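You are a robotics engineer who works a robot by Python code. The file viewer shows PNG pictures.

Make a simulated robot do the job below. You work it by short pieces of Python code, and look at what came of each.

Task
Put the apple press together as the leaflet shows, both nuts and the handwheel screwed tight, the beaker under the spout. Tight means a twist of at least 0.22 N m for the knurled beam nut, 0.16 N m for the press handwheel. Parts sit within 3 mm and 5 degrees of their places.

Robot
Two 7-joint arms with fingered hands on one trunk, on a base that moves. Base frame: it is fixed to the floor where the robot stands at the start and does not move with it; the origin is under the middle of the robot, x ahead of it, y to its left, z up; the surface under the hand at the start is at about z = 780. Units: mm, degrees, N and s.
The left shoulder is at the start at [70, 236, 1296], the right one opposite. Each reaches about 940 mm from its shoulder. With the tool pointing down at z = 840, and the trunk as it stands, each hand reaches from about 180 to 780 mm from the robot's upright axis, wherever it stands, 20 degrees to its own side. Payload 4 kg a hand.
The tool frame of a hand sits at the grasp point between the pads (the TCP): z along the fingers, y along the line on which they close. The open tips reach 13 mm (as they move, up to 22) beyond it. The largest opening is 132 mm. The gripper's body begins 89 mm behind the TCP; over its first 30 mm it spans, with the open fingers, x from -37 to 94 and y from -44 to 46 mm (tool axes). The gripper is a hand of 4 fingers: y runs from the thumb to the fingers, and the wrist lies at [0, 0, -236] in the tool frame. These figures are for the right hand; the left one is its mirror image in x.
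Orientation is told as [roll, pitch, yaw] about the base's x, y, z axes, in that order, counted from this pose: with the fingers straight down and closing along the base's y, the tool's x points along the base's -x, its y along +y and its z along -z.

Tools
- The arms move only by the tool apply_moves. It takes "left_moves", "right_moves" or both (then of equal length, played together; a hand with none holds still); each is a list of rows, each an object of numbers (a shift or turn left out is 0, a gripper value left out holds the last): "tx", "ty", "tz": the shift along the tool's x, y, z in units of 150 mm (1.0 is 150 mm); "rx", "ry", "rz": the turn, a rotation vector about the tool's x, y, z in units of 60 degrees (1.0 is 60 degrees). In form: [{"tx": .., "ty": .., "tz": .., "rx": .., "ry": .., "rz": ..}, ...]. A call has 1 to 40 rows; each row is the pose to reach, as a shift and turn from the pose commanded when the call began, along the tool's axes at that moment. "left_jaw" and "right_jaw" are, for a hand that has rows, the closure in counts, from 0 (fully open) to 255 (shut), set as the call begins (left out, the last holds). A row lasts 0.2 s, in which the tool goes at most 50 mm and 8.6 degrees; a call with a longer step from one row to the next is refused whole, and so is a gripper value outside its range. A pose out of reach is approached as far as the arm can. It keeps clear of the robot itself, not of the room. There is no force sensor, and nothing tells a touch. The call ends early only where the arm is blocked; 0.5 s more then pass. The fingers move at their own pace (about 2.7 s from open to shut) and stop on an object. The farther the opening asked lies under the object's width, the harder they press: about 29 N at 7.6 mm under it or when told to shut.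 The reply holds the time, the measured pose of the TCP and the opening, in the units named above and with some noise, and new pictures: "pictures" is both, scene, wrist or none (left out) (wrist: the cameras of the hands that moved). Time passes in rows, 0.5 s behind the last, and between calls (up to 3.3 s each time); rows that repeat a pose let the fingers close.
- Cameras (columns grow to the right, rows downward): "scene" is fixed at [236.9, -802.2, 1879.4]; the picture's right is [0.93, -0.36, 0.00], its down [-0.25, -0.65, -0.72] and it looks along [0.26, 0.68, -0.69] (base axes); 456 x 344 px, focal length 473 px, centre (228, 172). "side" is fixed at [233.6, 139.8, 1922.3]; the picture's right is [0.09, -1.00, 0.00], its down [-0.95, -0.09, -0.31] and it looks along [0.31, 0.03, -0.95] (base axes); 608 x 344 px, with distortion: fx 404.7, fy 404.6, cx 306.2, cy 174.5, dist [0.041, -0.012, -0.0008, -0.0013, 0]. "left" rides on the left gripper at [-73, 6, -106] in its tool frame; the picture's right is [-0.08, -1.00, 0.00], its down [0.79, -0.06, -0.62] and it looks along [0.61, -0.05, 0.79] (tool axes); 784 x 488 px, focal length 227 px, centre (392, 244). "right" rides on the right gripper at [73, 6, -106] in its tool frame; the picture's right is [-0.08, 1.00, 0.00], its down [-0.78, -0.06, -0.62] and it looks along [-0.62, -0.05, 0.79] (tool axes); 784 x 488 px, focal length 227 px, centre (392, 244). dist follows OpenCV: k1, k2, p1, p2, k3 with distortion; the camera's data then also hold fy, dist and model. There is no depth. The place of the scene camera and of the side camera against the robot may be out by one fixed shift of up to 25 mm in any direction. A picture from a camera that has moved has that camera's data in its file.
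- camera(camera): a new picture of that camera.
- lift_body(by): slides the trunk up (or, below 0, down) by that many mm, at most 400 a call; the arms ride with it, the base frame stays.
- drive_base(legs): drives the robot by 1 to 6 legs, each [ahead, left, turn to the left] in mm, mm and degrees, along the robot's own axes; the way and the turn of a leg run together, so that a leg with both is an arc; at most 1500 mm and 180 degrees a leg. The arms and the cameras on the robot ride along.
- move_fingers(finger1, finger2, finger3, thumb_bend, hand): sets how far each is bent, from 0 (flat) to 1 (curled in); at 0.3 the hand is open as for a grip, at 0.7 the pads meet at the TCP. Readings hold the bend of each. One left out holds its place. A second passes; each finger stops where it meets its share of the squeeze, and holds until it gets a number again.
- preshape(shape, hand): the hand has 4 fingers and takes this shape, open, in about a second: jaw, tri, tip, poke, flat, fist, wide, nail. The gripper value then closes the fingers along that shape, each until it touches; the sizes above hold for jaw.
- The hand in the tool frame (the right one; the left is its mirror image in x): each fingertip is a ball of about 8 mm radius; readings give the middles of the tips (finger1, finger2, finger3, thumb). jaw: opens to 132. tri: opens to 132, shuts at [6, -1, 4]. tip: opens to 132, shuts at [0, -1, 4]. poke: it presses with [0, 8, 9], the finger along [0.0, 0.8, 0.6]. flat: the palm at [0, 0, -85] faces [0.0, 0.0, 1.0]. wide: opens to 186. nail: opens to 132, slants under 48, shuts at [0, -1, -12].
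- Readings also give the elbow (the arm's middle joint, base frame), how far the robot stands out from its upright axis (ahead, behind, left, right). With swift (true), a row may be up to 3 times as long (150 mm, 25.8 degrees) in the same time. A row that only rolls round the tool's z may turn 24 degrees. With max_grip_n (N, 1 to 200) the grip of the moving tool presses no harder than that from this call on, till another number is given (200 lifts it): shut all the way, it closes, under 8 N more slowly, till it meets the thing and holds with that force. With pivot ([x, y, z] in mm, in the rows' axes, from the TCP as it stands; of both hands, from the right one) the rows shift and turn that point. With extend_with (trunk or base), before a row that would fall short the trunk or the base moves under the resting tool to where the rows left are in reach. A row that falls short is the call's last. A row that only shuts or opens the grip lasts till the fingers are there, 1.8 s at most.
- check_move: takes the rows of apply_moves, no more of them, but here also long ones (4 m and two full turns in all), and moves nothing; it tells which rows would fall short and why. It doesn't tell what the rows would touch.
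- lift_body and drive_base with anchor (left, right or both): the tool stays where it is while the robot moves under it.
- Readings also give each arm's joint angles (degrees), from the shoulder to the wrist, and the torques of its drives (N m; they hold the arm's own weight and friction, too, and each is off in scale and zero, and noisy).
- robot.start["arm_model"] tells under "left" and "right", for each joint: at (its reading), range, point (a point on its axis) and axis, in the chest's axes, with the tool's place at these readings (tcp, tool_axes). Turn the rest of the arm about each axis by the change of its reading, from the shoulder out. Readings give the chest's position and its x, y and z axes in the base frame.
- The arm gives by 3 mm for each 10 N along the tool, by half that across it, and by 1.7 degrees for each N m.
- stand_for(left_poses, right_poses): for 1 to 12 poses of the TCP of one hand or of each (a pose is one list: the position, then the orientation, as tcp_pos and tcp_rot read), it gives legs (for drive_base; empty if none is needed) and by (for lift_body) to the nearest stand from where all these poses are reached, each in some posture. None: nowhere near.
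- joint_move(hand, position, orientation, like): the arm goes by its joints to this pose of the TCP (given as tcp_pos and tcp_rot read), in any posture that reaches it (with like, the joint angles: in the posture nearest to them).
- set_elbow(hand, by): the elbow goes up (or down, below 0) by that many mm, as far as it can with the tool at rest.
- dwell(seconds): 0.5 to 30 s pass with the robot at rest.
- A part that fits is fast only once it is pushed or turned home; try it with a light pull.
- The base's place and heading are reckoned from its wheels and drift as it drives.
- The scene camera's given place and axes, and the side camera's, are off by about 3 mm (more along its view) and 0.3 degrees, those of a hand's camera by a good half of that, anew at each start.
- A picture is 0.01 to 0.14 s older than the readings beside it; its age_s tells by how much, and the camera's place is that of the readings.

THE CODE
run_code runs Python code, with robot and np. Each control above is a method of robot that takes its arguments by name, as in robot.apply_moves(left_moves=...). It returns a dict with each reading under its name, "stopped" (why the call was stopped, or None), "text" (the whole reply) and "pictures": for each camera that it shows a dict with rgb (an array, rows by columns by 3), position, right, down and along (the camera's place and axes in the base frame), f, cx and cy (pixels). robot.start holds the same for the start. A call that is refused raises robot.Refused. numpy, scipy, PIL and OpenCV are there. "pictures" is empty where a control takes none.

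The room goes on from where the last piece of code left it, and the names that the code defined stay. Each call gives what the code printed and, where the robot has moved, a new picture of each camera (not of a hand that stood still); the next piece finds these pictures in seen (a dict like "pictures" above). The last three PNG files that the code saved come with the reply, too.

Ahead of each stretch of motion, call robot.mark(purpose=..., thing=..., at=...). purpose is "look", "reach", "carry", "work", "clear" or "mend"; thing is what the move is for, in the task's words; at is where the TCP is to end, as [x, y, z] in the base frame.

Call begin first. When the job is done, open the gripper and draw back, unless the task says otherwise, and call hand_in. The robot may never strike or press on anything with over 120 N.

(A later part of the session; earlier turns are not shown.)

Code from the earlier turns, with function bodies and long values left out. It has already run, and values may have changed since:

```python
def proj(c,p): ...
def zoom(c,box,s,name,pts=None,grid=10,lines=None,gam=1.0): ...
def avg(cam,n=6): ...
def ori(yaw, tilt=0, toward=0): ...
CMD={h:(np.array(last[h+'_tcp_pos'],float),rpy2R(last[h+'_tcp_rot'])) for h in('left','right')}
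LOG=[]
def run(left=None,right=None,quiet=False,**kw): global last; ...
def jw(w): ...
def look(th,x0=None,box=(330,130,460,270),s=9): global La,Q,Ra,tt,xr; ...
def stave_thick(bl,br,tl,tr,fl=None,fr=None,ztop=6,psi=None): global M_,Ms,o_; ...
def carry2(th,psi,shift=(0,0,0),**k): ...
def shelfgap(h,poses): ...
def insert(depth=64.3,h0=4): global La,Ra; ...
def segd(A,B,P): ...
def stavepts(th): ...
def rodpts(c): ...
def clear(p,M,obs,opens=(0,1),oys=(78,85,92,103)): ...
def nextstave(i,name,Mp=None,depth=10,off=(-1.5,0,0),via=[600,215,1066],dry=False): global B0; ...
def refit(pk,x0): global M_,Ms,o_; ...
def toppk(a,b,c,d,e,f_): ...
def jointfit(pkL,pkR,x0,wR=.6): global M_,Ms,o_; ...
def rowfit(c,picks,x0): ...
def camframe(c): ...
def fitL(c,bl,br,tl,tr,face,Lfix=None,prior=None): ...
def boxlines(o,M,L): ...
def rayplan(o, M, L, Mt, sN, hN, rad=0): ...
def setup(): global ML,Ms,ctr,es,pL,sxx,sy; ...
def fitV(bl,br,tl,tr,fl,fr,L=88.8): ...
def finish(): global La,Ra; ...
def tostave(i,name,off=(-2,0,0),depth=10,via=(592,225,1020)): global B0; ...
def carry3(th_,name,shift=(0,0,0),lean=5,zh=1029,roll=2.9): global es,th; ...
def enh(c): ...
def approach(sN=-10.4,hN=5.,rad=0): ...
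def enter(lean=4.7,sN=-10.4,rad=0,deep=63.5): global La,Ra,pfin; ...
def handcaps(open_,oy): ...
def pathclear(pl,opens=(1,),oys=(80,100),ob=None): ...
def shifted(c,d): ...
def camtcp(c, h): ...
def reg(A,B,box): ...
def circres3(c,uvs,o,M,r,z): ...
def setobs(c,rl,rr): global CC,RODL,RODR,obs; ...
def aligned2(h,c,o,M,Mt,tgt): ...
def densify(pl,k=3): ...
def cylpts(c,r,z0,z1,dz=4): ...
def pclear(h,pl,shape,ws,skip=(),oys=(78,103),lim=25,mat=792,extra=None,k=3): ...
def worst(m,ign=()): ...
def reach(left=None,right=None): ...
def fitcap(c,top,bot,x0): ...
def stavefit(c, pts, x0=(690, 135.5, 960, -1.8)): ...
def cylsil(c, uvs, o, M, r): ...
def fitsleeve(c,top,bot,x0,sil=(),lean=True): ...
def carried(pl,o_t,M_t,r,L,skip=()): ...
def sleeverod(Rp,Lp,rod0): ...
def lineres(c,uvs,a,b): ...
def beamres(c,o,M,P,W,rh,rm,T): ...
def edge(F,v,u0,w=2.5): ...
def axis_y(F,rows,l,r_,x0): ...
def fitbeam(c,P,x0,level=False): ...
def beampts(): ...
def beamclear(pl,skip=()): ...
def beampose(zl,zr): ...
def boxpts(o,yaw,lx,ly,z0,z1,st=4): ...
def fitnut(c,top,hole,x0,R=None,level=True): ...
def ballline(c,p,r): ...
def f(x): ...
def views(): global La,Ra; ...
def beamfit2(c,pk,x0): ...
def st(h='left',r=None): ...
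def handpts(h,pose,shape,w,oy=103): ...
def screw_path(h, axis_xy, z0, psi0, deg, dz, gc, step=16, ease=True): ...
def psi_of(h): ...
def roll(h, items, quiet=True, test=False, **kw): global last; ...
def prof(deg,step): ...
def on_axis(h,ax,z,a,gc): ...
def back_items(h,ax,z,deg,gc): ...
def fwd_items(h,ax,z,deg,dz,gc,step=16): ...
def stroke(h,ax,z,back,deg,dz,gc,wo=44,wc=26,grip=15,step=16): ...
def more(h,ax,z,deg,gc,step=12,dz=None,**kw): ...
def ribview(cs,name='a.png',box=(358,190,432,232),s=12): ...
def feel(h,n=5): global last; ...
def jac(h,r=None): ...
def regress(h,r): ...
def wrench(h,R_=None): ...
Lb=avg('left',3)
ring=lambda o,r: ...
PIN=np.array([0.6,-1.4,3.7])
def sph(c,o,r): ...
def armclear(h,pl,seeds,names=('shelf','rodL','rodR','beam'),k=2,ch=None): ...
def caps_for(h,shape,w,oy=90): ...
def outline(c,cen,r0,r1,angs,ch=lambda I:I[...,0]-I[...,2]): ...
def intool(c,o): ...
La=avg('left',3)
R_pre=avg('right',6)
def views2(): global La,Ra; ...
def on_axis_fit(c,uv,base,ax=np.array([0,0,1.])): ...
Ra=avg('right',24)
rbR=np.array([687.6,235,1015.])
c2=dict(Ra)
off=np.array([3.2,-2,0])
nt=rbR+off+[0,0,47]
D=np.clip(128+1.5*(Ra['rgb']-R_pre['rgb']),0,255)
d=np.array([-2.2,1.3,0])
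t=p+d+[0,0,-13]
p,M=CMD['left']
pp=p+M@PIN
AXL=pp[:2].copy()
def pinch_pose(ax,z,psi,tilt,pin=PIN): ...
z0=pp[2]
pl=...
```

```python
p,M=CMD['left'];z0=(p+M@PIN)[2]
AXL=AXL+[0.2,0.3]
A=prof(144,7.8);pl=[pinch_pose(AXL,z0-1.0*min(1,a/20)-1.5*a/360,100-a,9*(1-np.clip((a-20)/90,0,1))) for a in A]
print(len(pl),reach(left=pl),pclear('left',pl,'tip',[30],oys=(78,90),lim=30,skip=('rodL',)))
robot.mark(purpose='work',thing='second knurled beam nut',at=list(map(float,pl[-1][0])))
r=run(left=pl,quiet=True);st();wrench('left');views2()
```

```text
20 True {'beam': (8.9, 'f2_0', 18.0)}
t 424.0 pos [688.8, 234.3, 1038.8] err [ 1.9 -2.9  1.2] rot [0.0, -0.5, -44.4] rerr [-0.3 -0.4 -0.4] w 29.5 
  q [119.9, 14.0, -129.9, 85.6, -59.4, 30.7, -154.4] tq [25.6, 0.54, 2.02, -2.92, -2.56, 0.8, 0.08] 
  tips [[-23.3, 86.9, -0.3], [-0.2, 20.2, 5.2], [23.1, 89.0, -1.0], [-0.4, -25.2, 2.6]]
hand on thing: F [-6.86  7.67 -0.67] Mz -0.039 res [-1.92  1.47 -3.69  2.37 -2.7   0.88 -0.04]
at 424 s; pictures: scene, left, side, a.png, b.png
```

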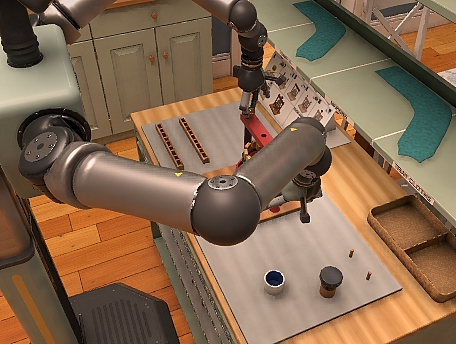

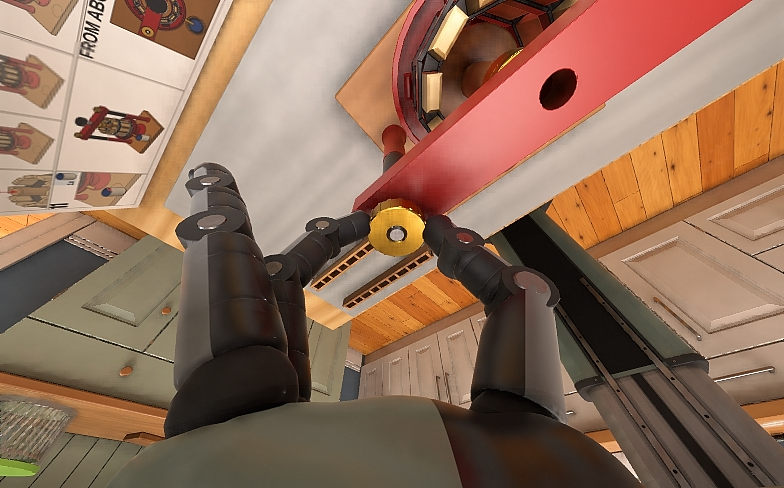

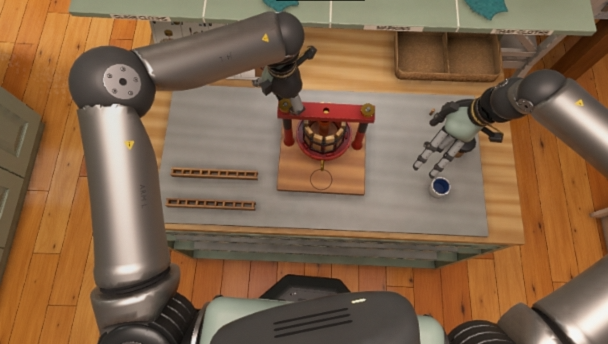

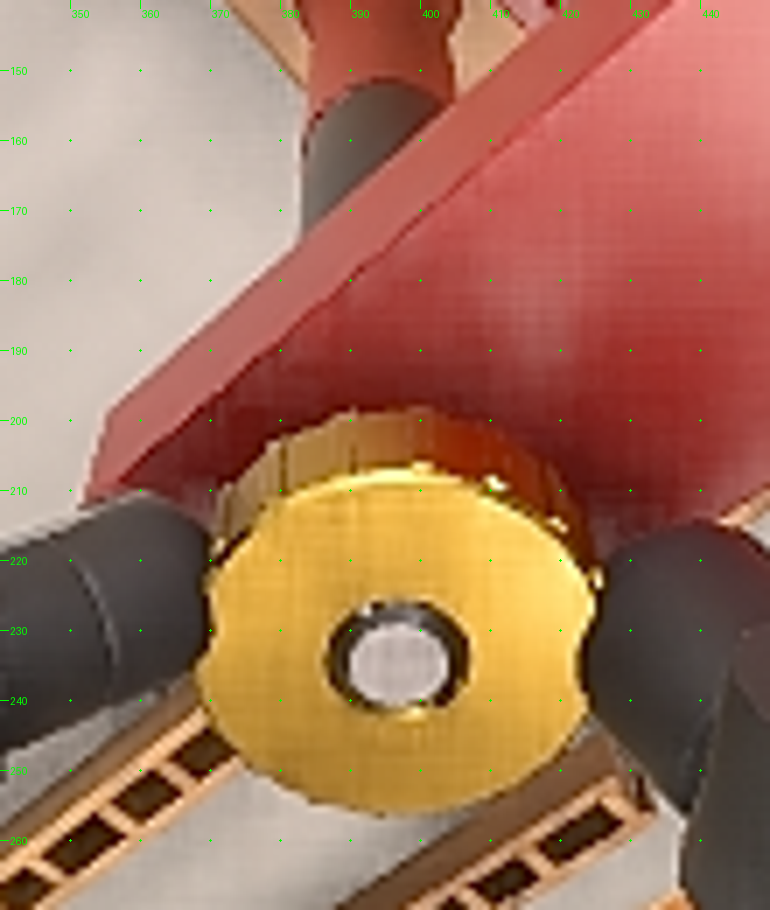

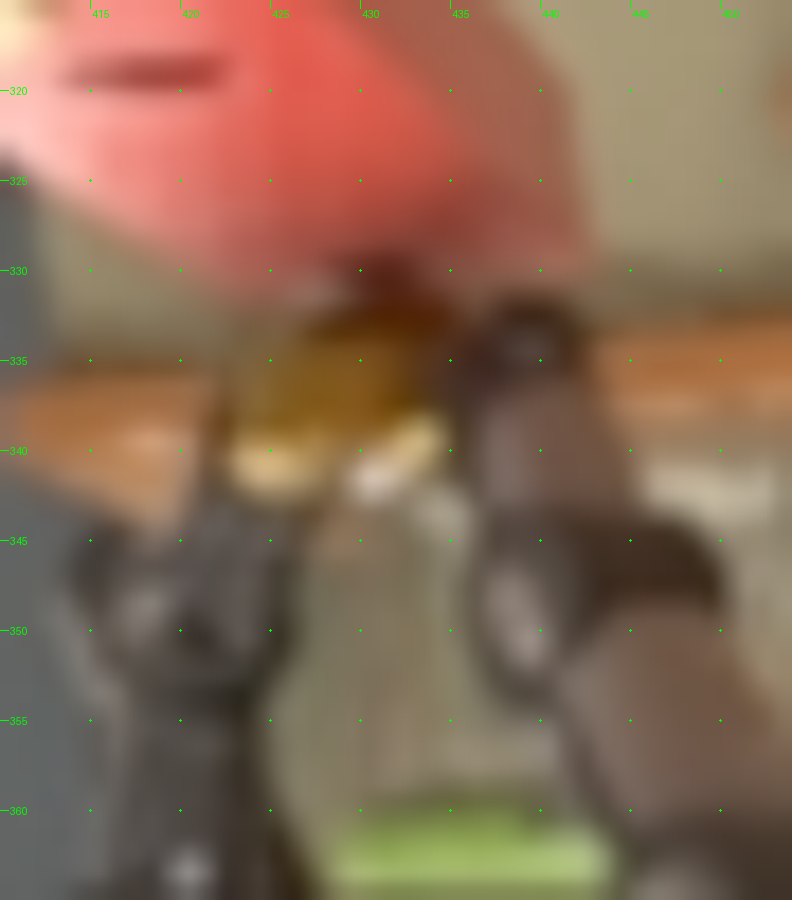

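```python
AXL=np.array([686.3,233.8]);GC=np.array([0.6,-0.8])
zt=1038.3
p,M=CMD['left'];pc_=on_axis('left',AXL,zt,0,GC);pe=on_axis('left',AXL,zt,-336,GC);pm_=(pc_+pe)/2
n=14;it=[(p.copy(),0),(pm_,-7)]+[(pm_,-7-k*322/n) for k in range(1,n+1)]+[(pe,-336)]
print(roll('left',it,test=True)[:100],pclear('left',screw_path('left',AXL,zt-6,-44,-336,0,GC),'tip',[44],oys=(78,103),lim=40))
robot.mark(purpose='work',thing='second knurled beam nut',at=list(map(float,pe)))
r=roll('left',it,left_jaw=jw(45));st();wrench('left');views2()
```

```text
every row is in reach
left fingertips at the last pose, as now bent (base frame): [[777.0, 245.0, 10 {'rodL': (14.4, 'th_0', 10.3), 'slvL': (27.5, 'th_0', 10.3), 'beam': (3.6, 'th_0', 0.0), 'shelf': (32.9, 'cam', 2.0), 'stem': (32.6, 'f23_0', 12.3)}
t 428.9 pos [686.8, 233.5, 1038.7] err [-0.5 -0.   0.4] rot [0.0, -0.2, -67.8] rerr [-0.2 -0.1  0.2] w 45.5 
  q [108.9, 18.4, -111.2, 80.8, -77.8, 19.8, 173.5] tq [28.75, -1.39, 6.72, -3.97, 0.1, 0.01, 0.07] 
  tips [[-23.2, 100.4, -10.3], [0.4, 30.0, 5.9], [22.8, 102.7, -12.3], [0.5, -33.1, 3.0]]
hand on thing: F [-0.18 -0.11 -2.22] Mz -0.045 res [-1.07 -0.39 -0.77 -0.04  0.01  0.09 -0.05]
at 429 s; pictures: scene, left, side, a.png, b.png
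```

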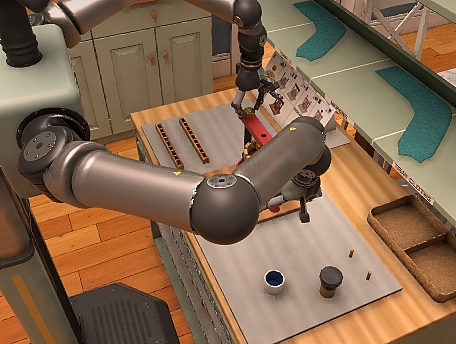

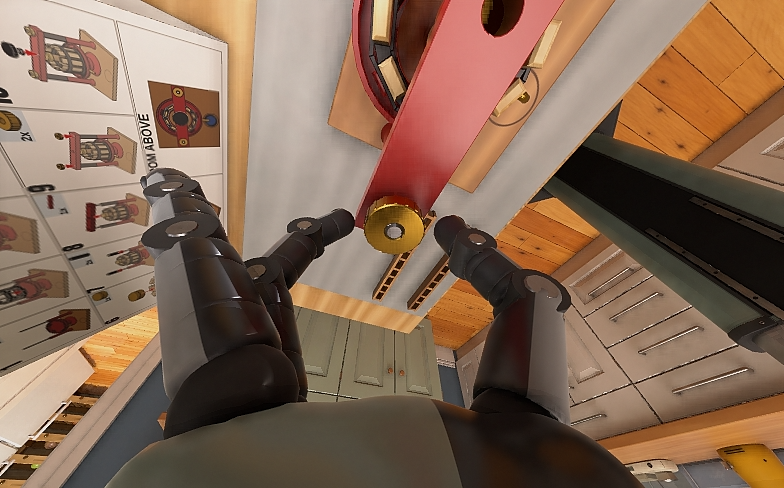

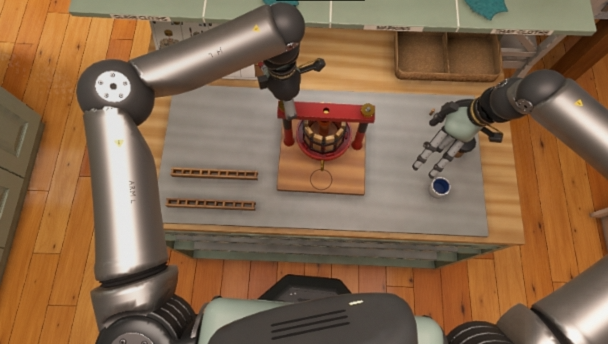

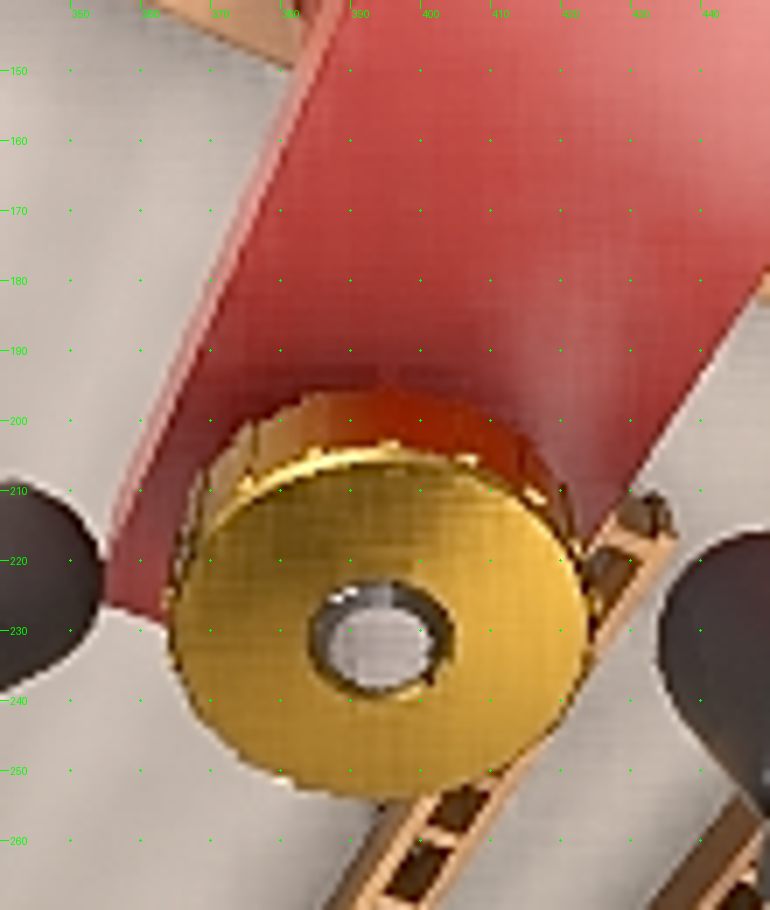

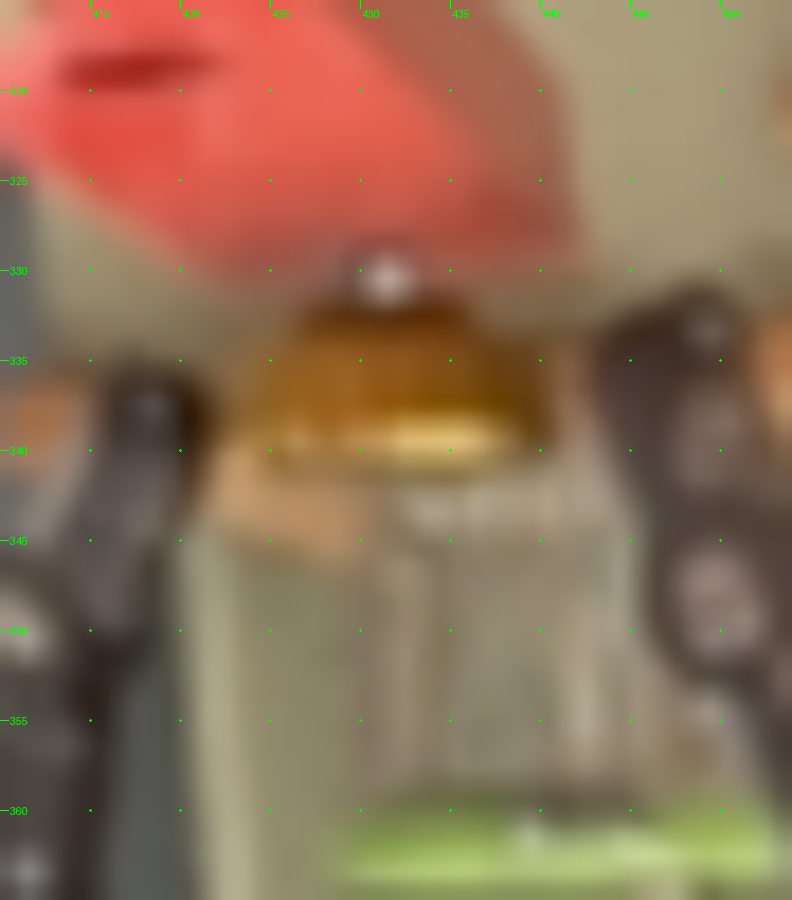

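```python
robot.mark(purpose='work',thing='second knurled beam nut',at=[float(AXL[0]),float(AXL[1]),1036.7])
stroke('left',AXL,1038.3,0,340,-1.6,GC,grip=15);wrench('left');views2()
```

```text
t 434.9 pos [686.9, 234.1, 1036.7] err [-0.4  0.2  0. ] rot [0.0, 0.3, -48.1] rerr [ 0.2  0.2 -0.1] w 29.6 
  q [121.2, 11.8, -133.5, 85.6, -56.0, 32.9, -156.2] tq [28.46, -1.29, 4.86, -5.67, 0.02, -0.15, 0.11] 
  tips [[-24.0, 77.8, 3.0], [-0.3, 22.4, 5.3], [23.8, 77.7, 3.3], [0.1, -23.8, 2.4]]
hand on thing: F [0.18 0.4  0.79] Mz -0.010 res [ 1.35 -0.33 -0.39 -0.24 -0.09 -0.07 -0.01]
at 435 s; pictures: scene, left, side, a.png, b.png
```

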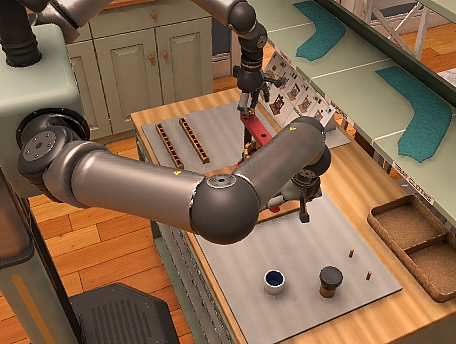

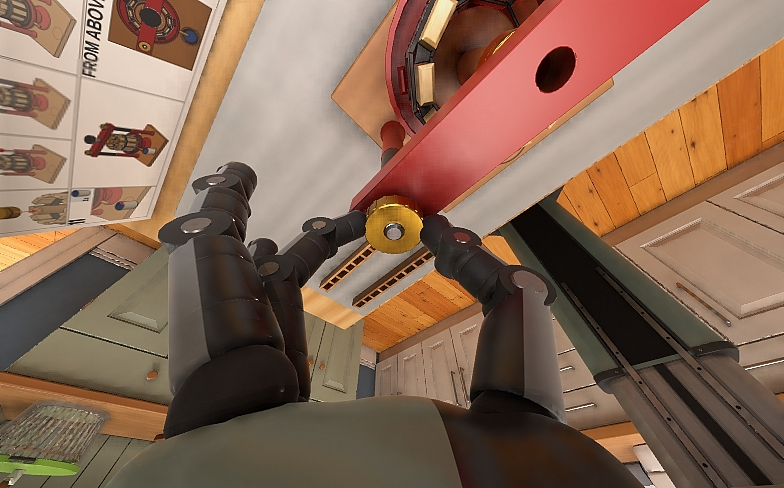

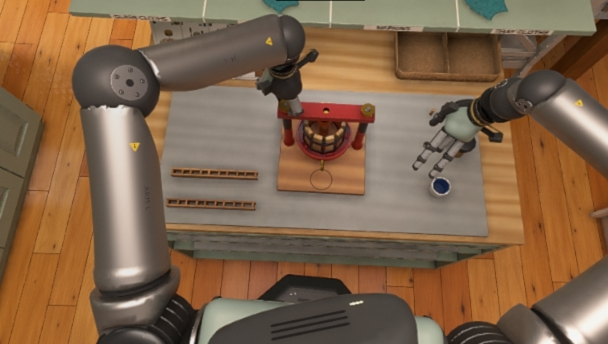

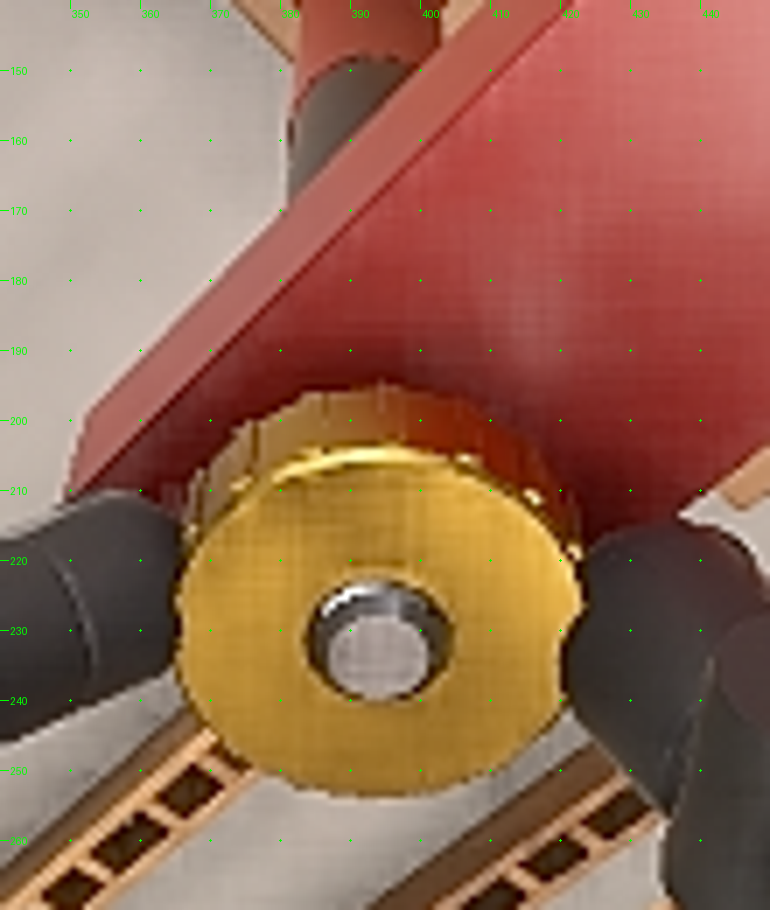

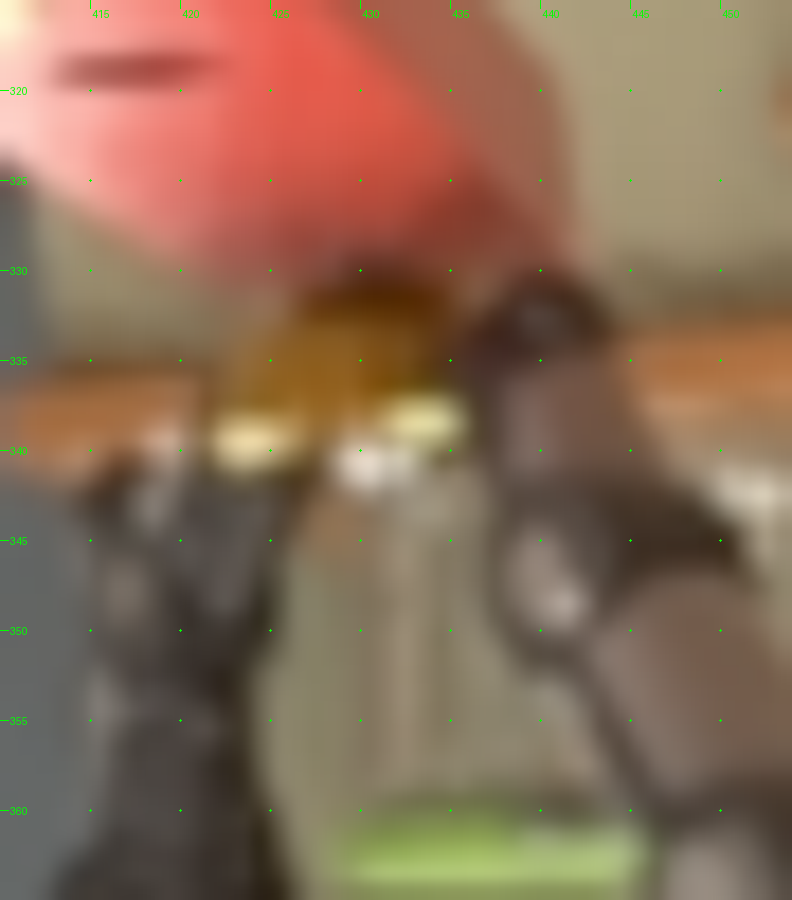

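```python
robot.mark(purpose='work',thing='second knurled beam nut',at=[float(AXL[0]),float(AXL[1]),1033.7])
stroke('left',AXL,1036.5,336,340,-1.4,GC,grip=15);F=wrench('left')
if np.hypot(*F[:2])<6 and abs(F[3])<.15:
    stroke('left',AXL,1035.1,340,340,-1.4,GC,grip=15);wrench('left')
views2()
```

```text
t 439.6 pos [686.7, 233.2, 1036.6] err [-0.5 -0.3  0.1] rot [0.0, -0.1, -71.7] rerr [-0.1 -0.   0.3] w 44.5 
  q [109.9, 17.9, -113.3, 81.1, -75.9, 21.1, 170.3] tq [28.13, -1.18, 6.86, -4.29, 0.07, -0.02, 0.12] 
  tips [[-22.9, 100.7, -11.2], [0.4, 29.9, 4.6], [23.0, 101.5, -12.0], [-0.9, -31.8, 3.4]]
t 445.7 pos [687.3, 233.0, 1034.5] err [ 0.  -0.8 -0.6] rot [0.0, 0.3, -51.7] rerr [0.2 0.2 0.3] w 28.3 
  q [120.5, 12.2, -132.3, 85.3, -57.3, 32.3, -160.6] tq [28.02, -0.37, 6.23, -6.32, 0.17, -0.25, 0.12] 
  tips [[-23.4, 84.4, 2.0], [0.4, 21.6, 4.7], [23.7, 76.5, 3.5], [-0.4, -22.6, 2.4]]
hand on thing: F [ 0.79 -0.01  2.65] Mz 0.006 res [ 0.7   0.51  0.88 -0.95  0.06 -0.17  0.  ]
t 450.6 pos [687.7, 233.6, 1035.5] err [0.5 0.1 0.4] rot [-0.2, 0.2, -72.1] rerr [ 0.1  0.3 -0.1] w 43.5 
  q [110.6, 17.4, -115.1, 81.2, -74.5, 22.2, 170.5] tq [27.65, -0.86, 7.49, -4.3, 0.09, -0.14, 0.13] 
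  tips [[-23.0, 103.4, -13.1], [0.3, 29.2, 4.7], [22.8, 102.5, -12.5], [0.2, -32.0, 4.5]]
t 456.7 pos [687.5, 233.8, 1033.7] err [ 0.2 -0.   0. ] rot [-0.1, 0.1, -52.0] rerr [0.  0.1 0. ] w 28.8 
  q [121.1, 11.7, -134.2, 85.6, -54.9, 32.9, -159.8] tq [29.29, -0.62, 4.89, -7.52, 0.38, -0.38, 0.06] 
  tips [[-22.7, 78.6, 4.2], [-0.6, 21.2, 5.2], [22.2, 76.8, 3.0], [0.6, -24.2, 3.4]]
hand on thing: F [1.94 0.09 3.02] Mz -0.053 res [ 2.25  0.38 -0.32 -2.12  0.25 -0.3  -0.06]
at 457 s; pictures: scene, left, side, a.png, b.png
```

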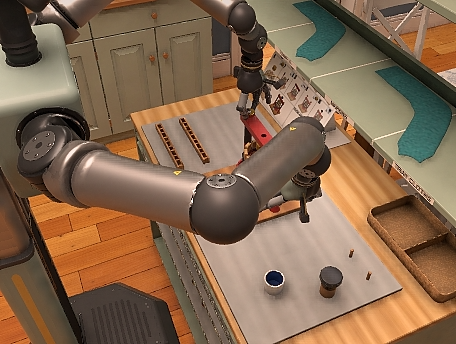

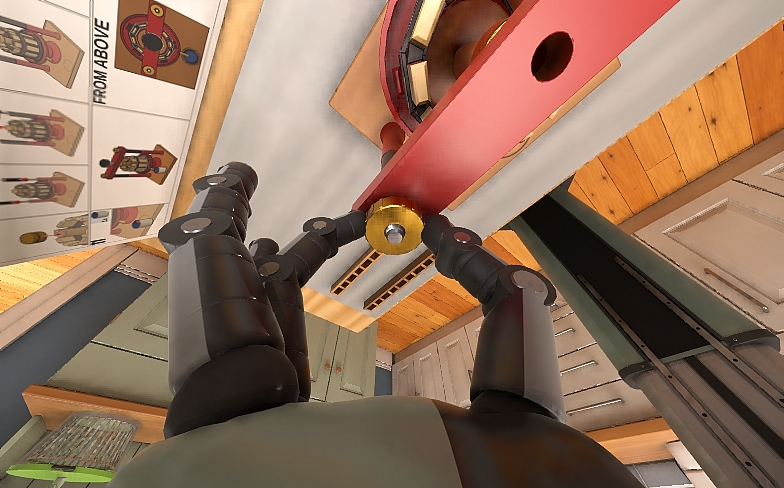

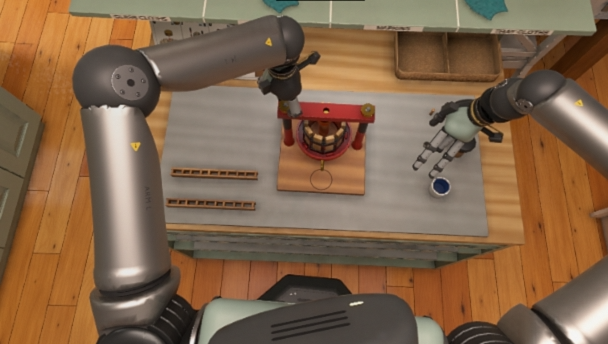

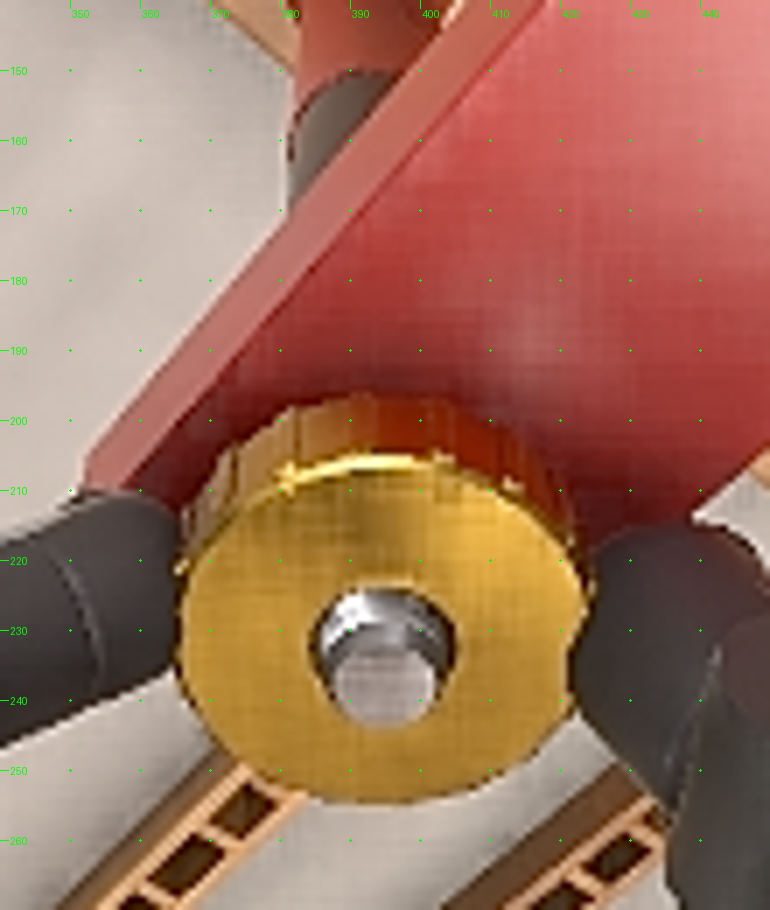

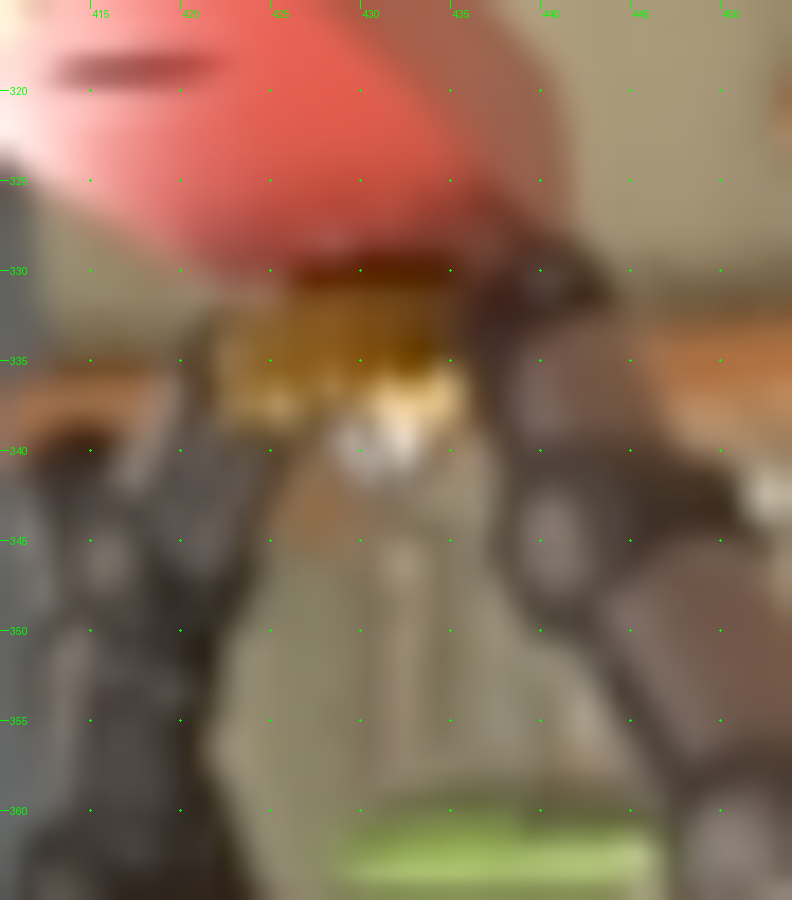

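```python
robot.mark(purpose='work',thing='second knurled beam nut',at=[float(AXL[0]),float(AXL[1]),1032.3])
stroke('left',AXL,1033.6,340,270,-1.15,GC,grip=200,wc=0);F=wrench('left');done=270
while F[3]>-0.12 and done<345 and np.hypot(*F[:2])<8:
    d=min(19,346-done);more('left',AXL,CMD['left'][0][2],d,GC,step=8);done+=d;F=wrench('left')
print(done);st();views2()
```

```text
t 461.6 pos [686.8, 233.9, 1034.6] err [-0.4  0.4  1. ] rot [-0.1, 0.0, -71.9] rerr [-0.   0.1  0.1] w 43.1 
  q [109.7, 17.7, -113.5, 80.9, -75.8, 21.2, 170.1] tq [28.03, -1.53, 6.93, -4.21, 0.16, -0.14, 0.19] 
  tips [[-22.7, 102.5, -11.6], [0.0, 29.7, 5.2], [22.9, 99.8, -9.9], [-0.5, -30.5, 3.2]]
t 466.6 pos [688.1, 235.2, 1031.8] err [ 1.5  0.5 -0.6] rot [0.2, -0.2, 18.2] rerr [ 0.3 -0.1  0.2] w 28.2 
  q [117.4, 14.3, -127.1, 84.2, -62.9, 28.8, -93.6] tq [28.12, -0.05, 6.18, -3.93, -0.64, 0.21, -0.02] 
  tips [[-23.7, 78.4, 3.7], [-0.2, 20.3, 4.1], [23.2, 78.2, 4.5], [0.6, -22.6, 3.3]]
hand on thing: F [-2.48  1.92  1.45] Mz -0.140 res [-0.26  0.77  0.12  1.33 -0.72  0.29 -0.14]
270
t 466.6 pos [688.1, 235.2, 1031.8] err [ 1.5  0.5 -0.6] rot [0.2, -0.2, 18.2] rerr [ 0.3 -0.1  0.2] w 28.2 
  q [117.4, 14.3, -127.1, 84.2, -62.9, 28.8, -93.6] tq [28.12, -0.05, 6.18, -3.93, -0.64, 0.21, -0.02] 
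  tips [[-23.7, 78.4, 3.7], [-0.2, 20.3, 4.1], [23.2, 78.2, 4.5], [0.6, -22.6, 3.3]]
at 467 s; pictures: scene, left, side, a.png, b.png
```

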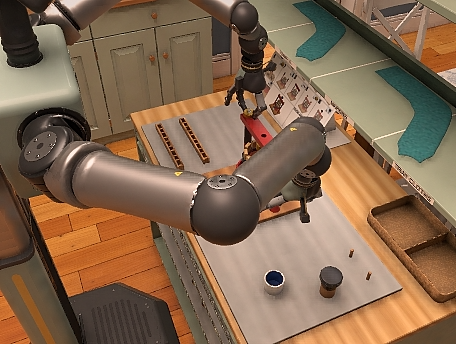

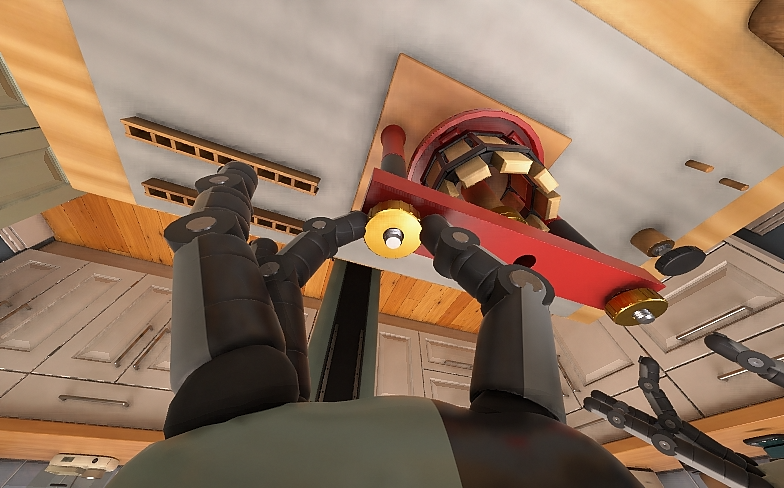

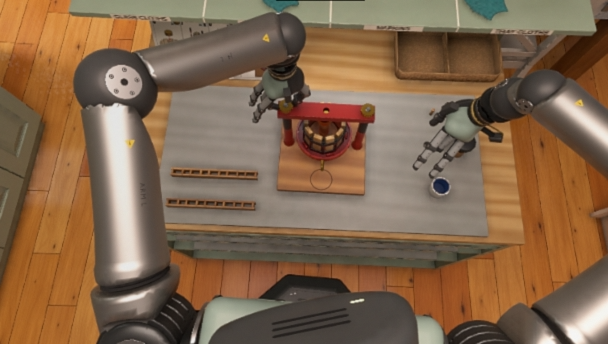

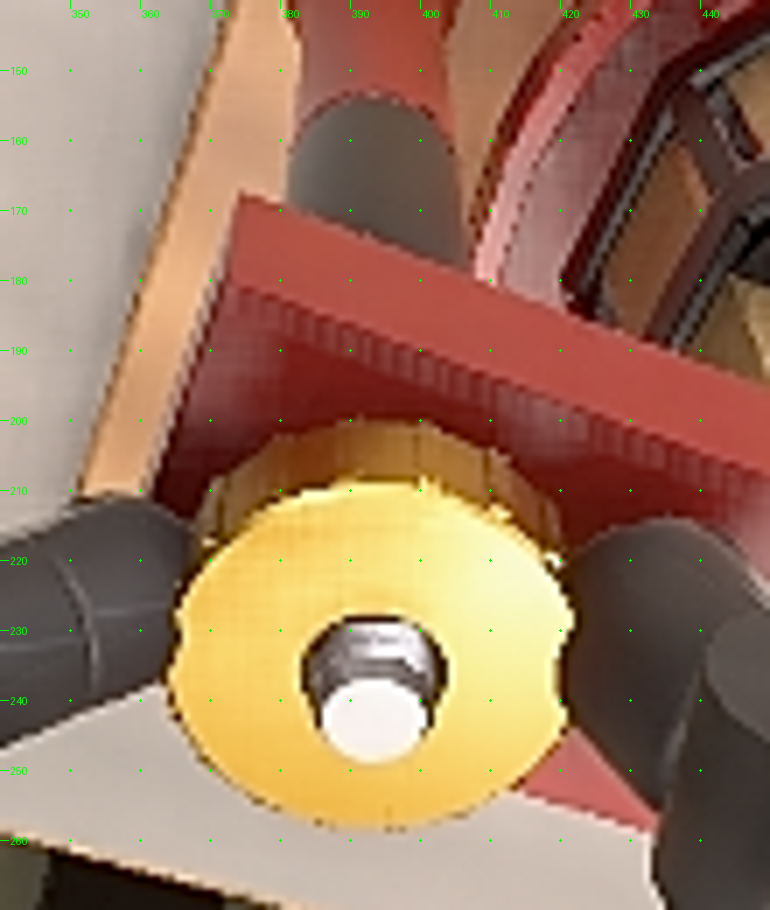

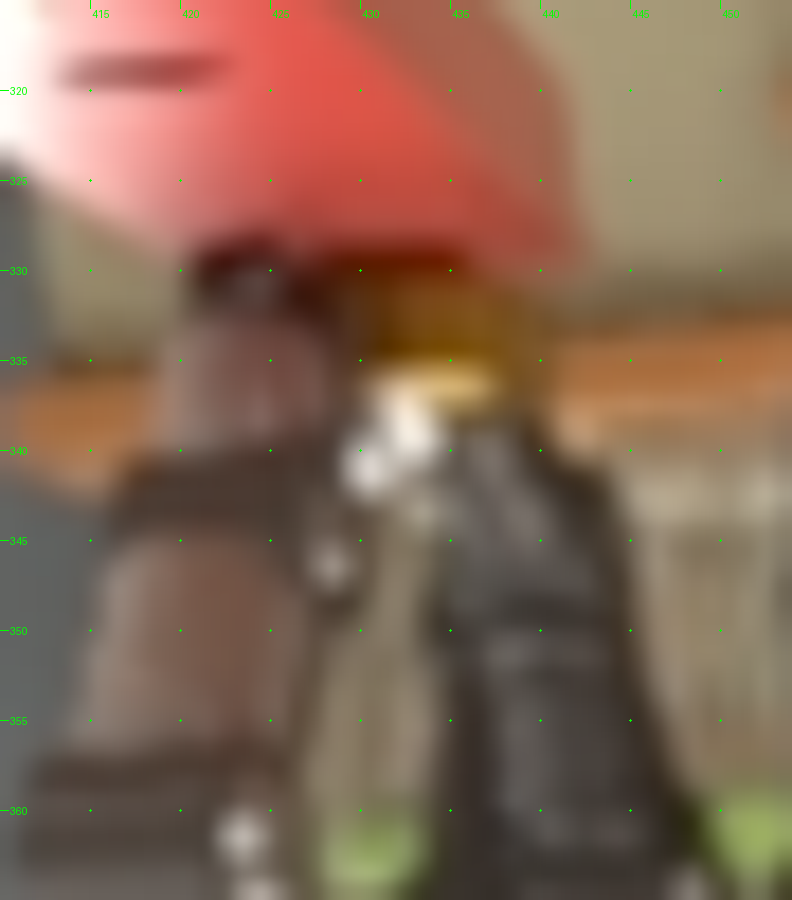

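```python
Lp=La
more('left',AXL,CMD['left'][0][2],10,GC,step=4);T,P,E=feel('left',2);wrench('left',LOG[-3:]);La=avg('left',3);ribview([Lb,Lp,La],box=(350,190,440,245),s=9)
```

```text
psi 8 j7 -102.5 tq7 0.10 yawerr 0.20 w 28.2 [-0.2, 20.3, 4.1] [0.6, -22.6, 3.3]
tq [27.29 -0.47  5.35 -3.13 -0.69  0.78  0.1 ] sd [0.13 0.42 0.26 0.47 0.01 0.07 0.04]
tq7 [0.1  0.06 0.15]
perr [ 1.22  0.02 -0.81] [0. 0. 0.] rerr [ 0.14 -0.28  0.2 ] [0.2 0.2 0.2]
hand on thing: F [-4.54  1.36  0.08] Mz -0.017 res [-0.75  0.41 -0.56  2.16 -0.77  0.86 -0.01]
at 469 s; pictures: scene, left, side, a.png
```

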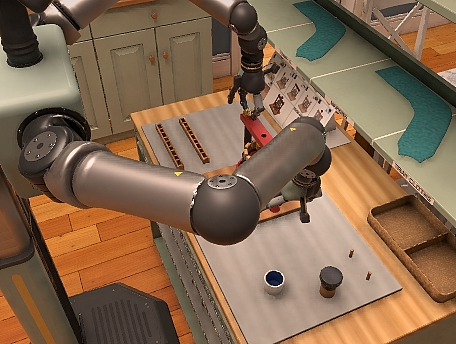

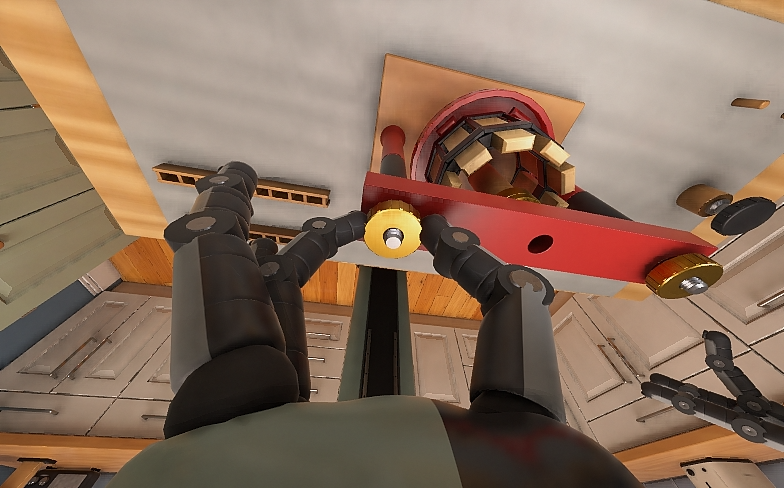

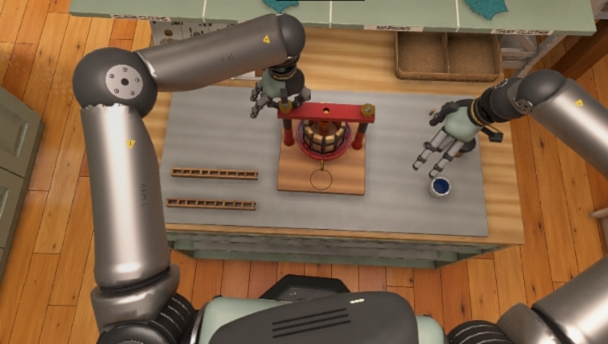

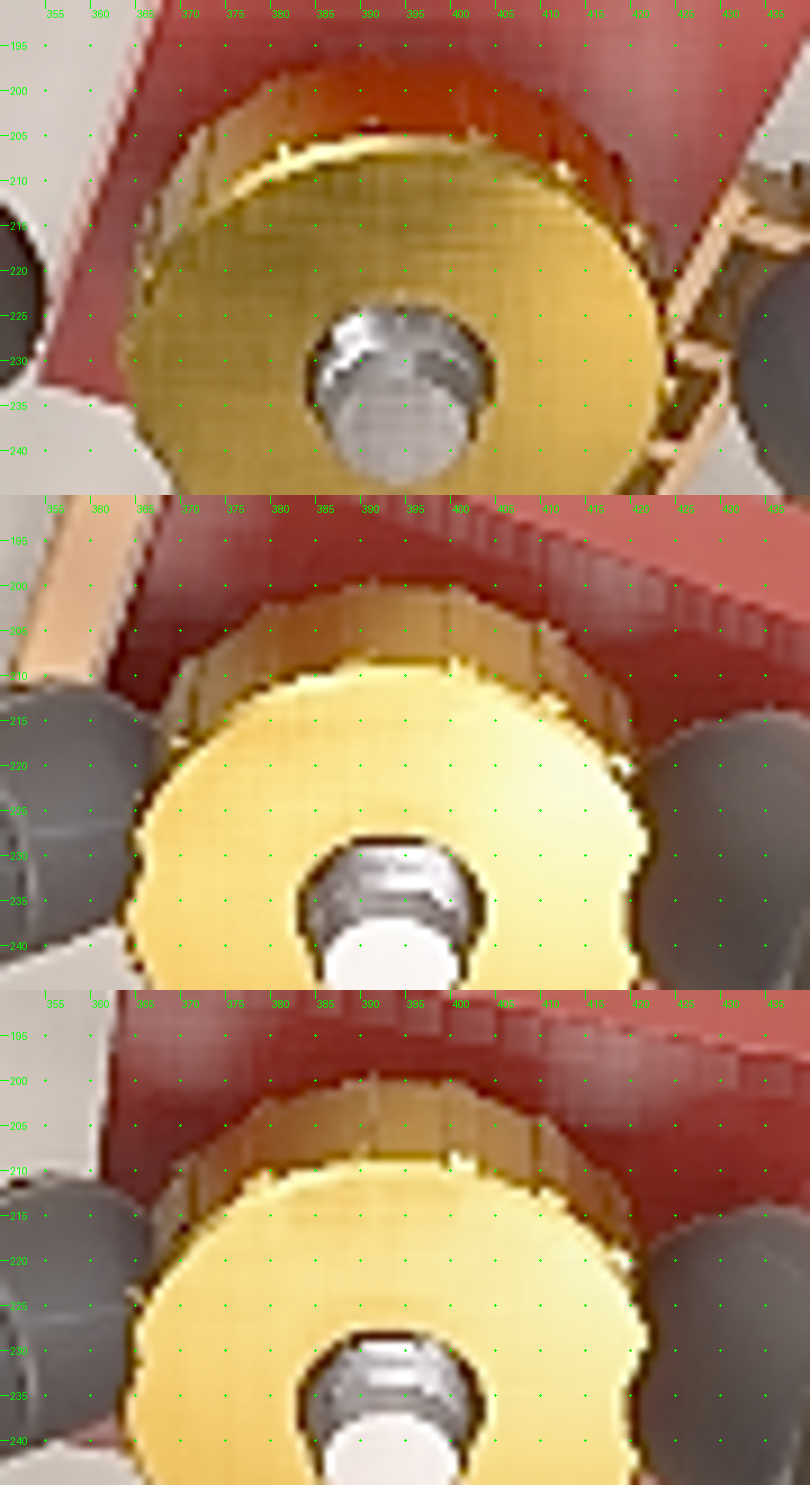

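```python
GC2=np.array([2.0,-0.5]);done=280;Ls=[La]
while done<345:
    d=min(22,346-done);more('left',AXL,CMD['left'][0][2],d,GC2,step=8);done+=d;F=wrench('left');Ls.append(avg('left',3))
    if F[3]<-0.13 or np.hypot(*F[:2])>8: break
print(done);st();La=Ls[-1];ribview(Ls[-3:],box=(350,190,440,245),s=9)
```

```text
psi -14 j7 -125.1 tq7 0.02 yawerr 0.30 w 28.1 [-0.2, 20.3, 4.1] [0.6, -22.6, 3.3]
hand on thing: F [-2.07  2.31 -0.19] Mz -0.099 res [-0.37  0.56 -1.12  0.9  -0.77  0.25 -0.1 ]
psi -36 j7 -144.6 tq7 0.04 yawerr 0.40 w 28.1 [-0.2, 20.3, 4.1] [0.6, -22.6, 3.3]
hand on thing: F [-0.75  1.87  1.51] Mz -0.080 res [ 1.71  0.25 -1.13 -0.1  -0.49  0.05 -0.08]
psi -58 j7 -164.0 tq7 -0.22 yawerr 0.70 w 28.1 [-0.2, 20.3, 4.1] [-0.3, -22.0, 2.4]
hand on thing: F [1.15 0.04 2.26] Mz -0.337 res [ 1.75 -0.02  0.19 -0.92  0.31 -0.21 -0.34]
346
t 472.1 pos [688.2, 234.3, 1032.3] err [0.4 1.9 0.2] rot [0.1, 0.1, -57.3] rerr [ 0.1 -0.   0.7] w 28.1 
  q [121.7, 11.1, -135.2, 85.9, -53.7, 33.4, -164.0] tq [28.58, -1.01, 5.28, -6.35, 0.44, -0.29, -0.22] 
  tips [[-23.7, 78.4, 3.7], [-0.2, 20.3, 4.1], [23.2, 78.2, 4.5], [-0.3, -22.0, 2.4]]
at 472 s; pictures: scene, left, side, a.png
```

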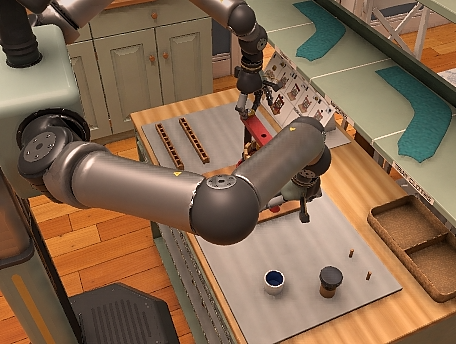

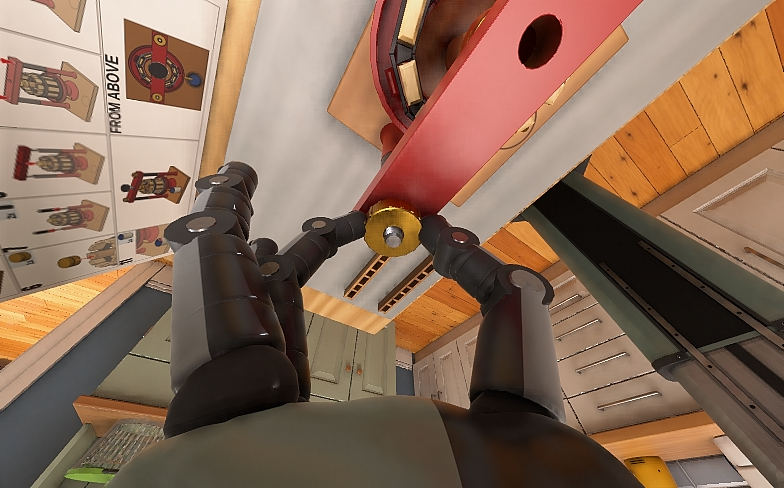

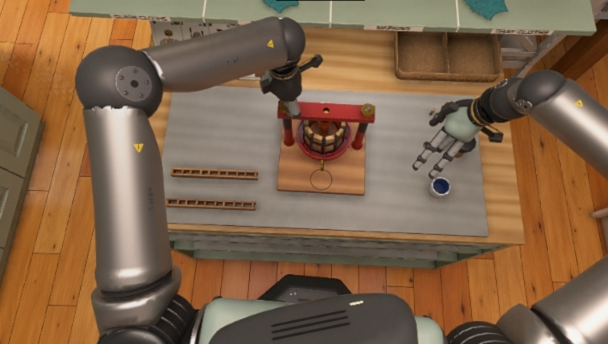

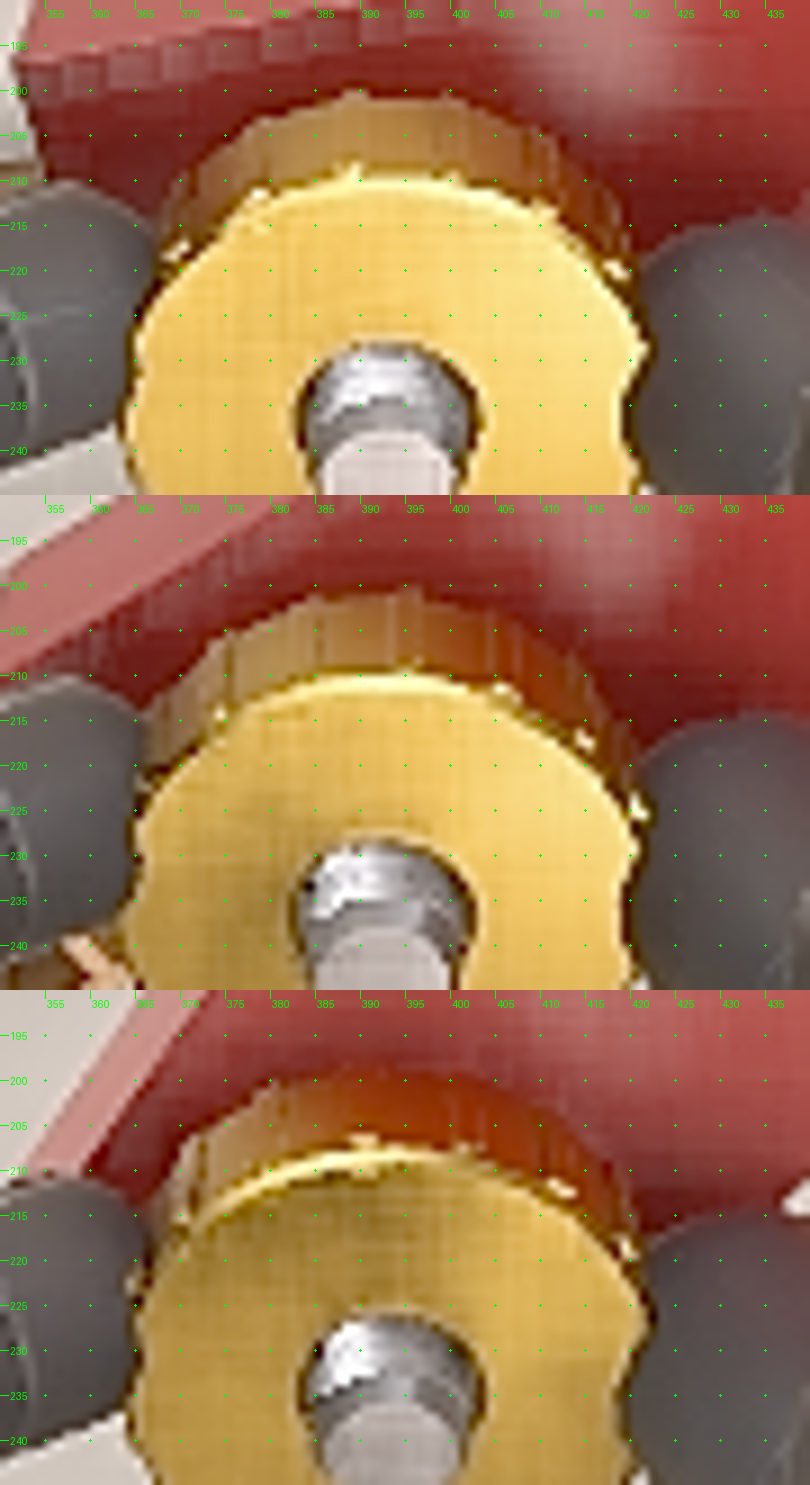

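```python
T,P,E=feel('left',3);wrench('left',LOG[-4:]);La=avg('left',4);zoom(La,(340,150,450,270),7,'a.png',grid=10,gam=.8)
Ra=avg('right',8);zoom(Ra,(365,280,455,355),11,'b.png',grid=5,gam=.8)
```

```text
tq [28.61 -0.71  5.57 -6.59  0.64 -0.28 -0.18] sd [0.39 0.32 0.2  0.21 0.11 0.03 0.03]
tq7 [-0.22 -0.16 -0.2  -0.13]
perr [0.47 1.88 0.17] [0.05 0.05 0.  ] rerr [0.16 0.07 0.77] [0.7 0.8 0.8 0.8]
hand on thing: F [ 1.42 -0.56  2.63] Mz -0.293 res [ 1.79  0.27  0.47 -1.17  0.5  -0.2  -0.29]
at 474 s; pictures: scene, side, a.png, b.png
```

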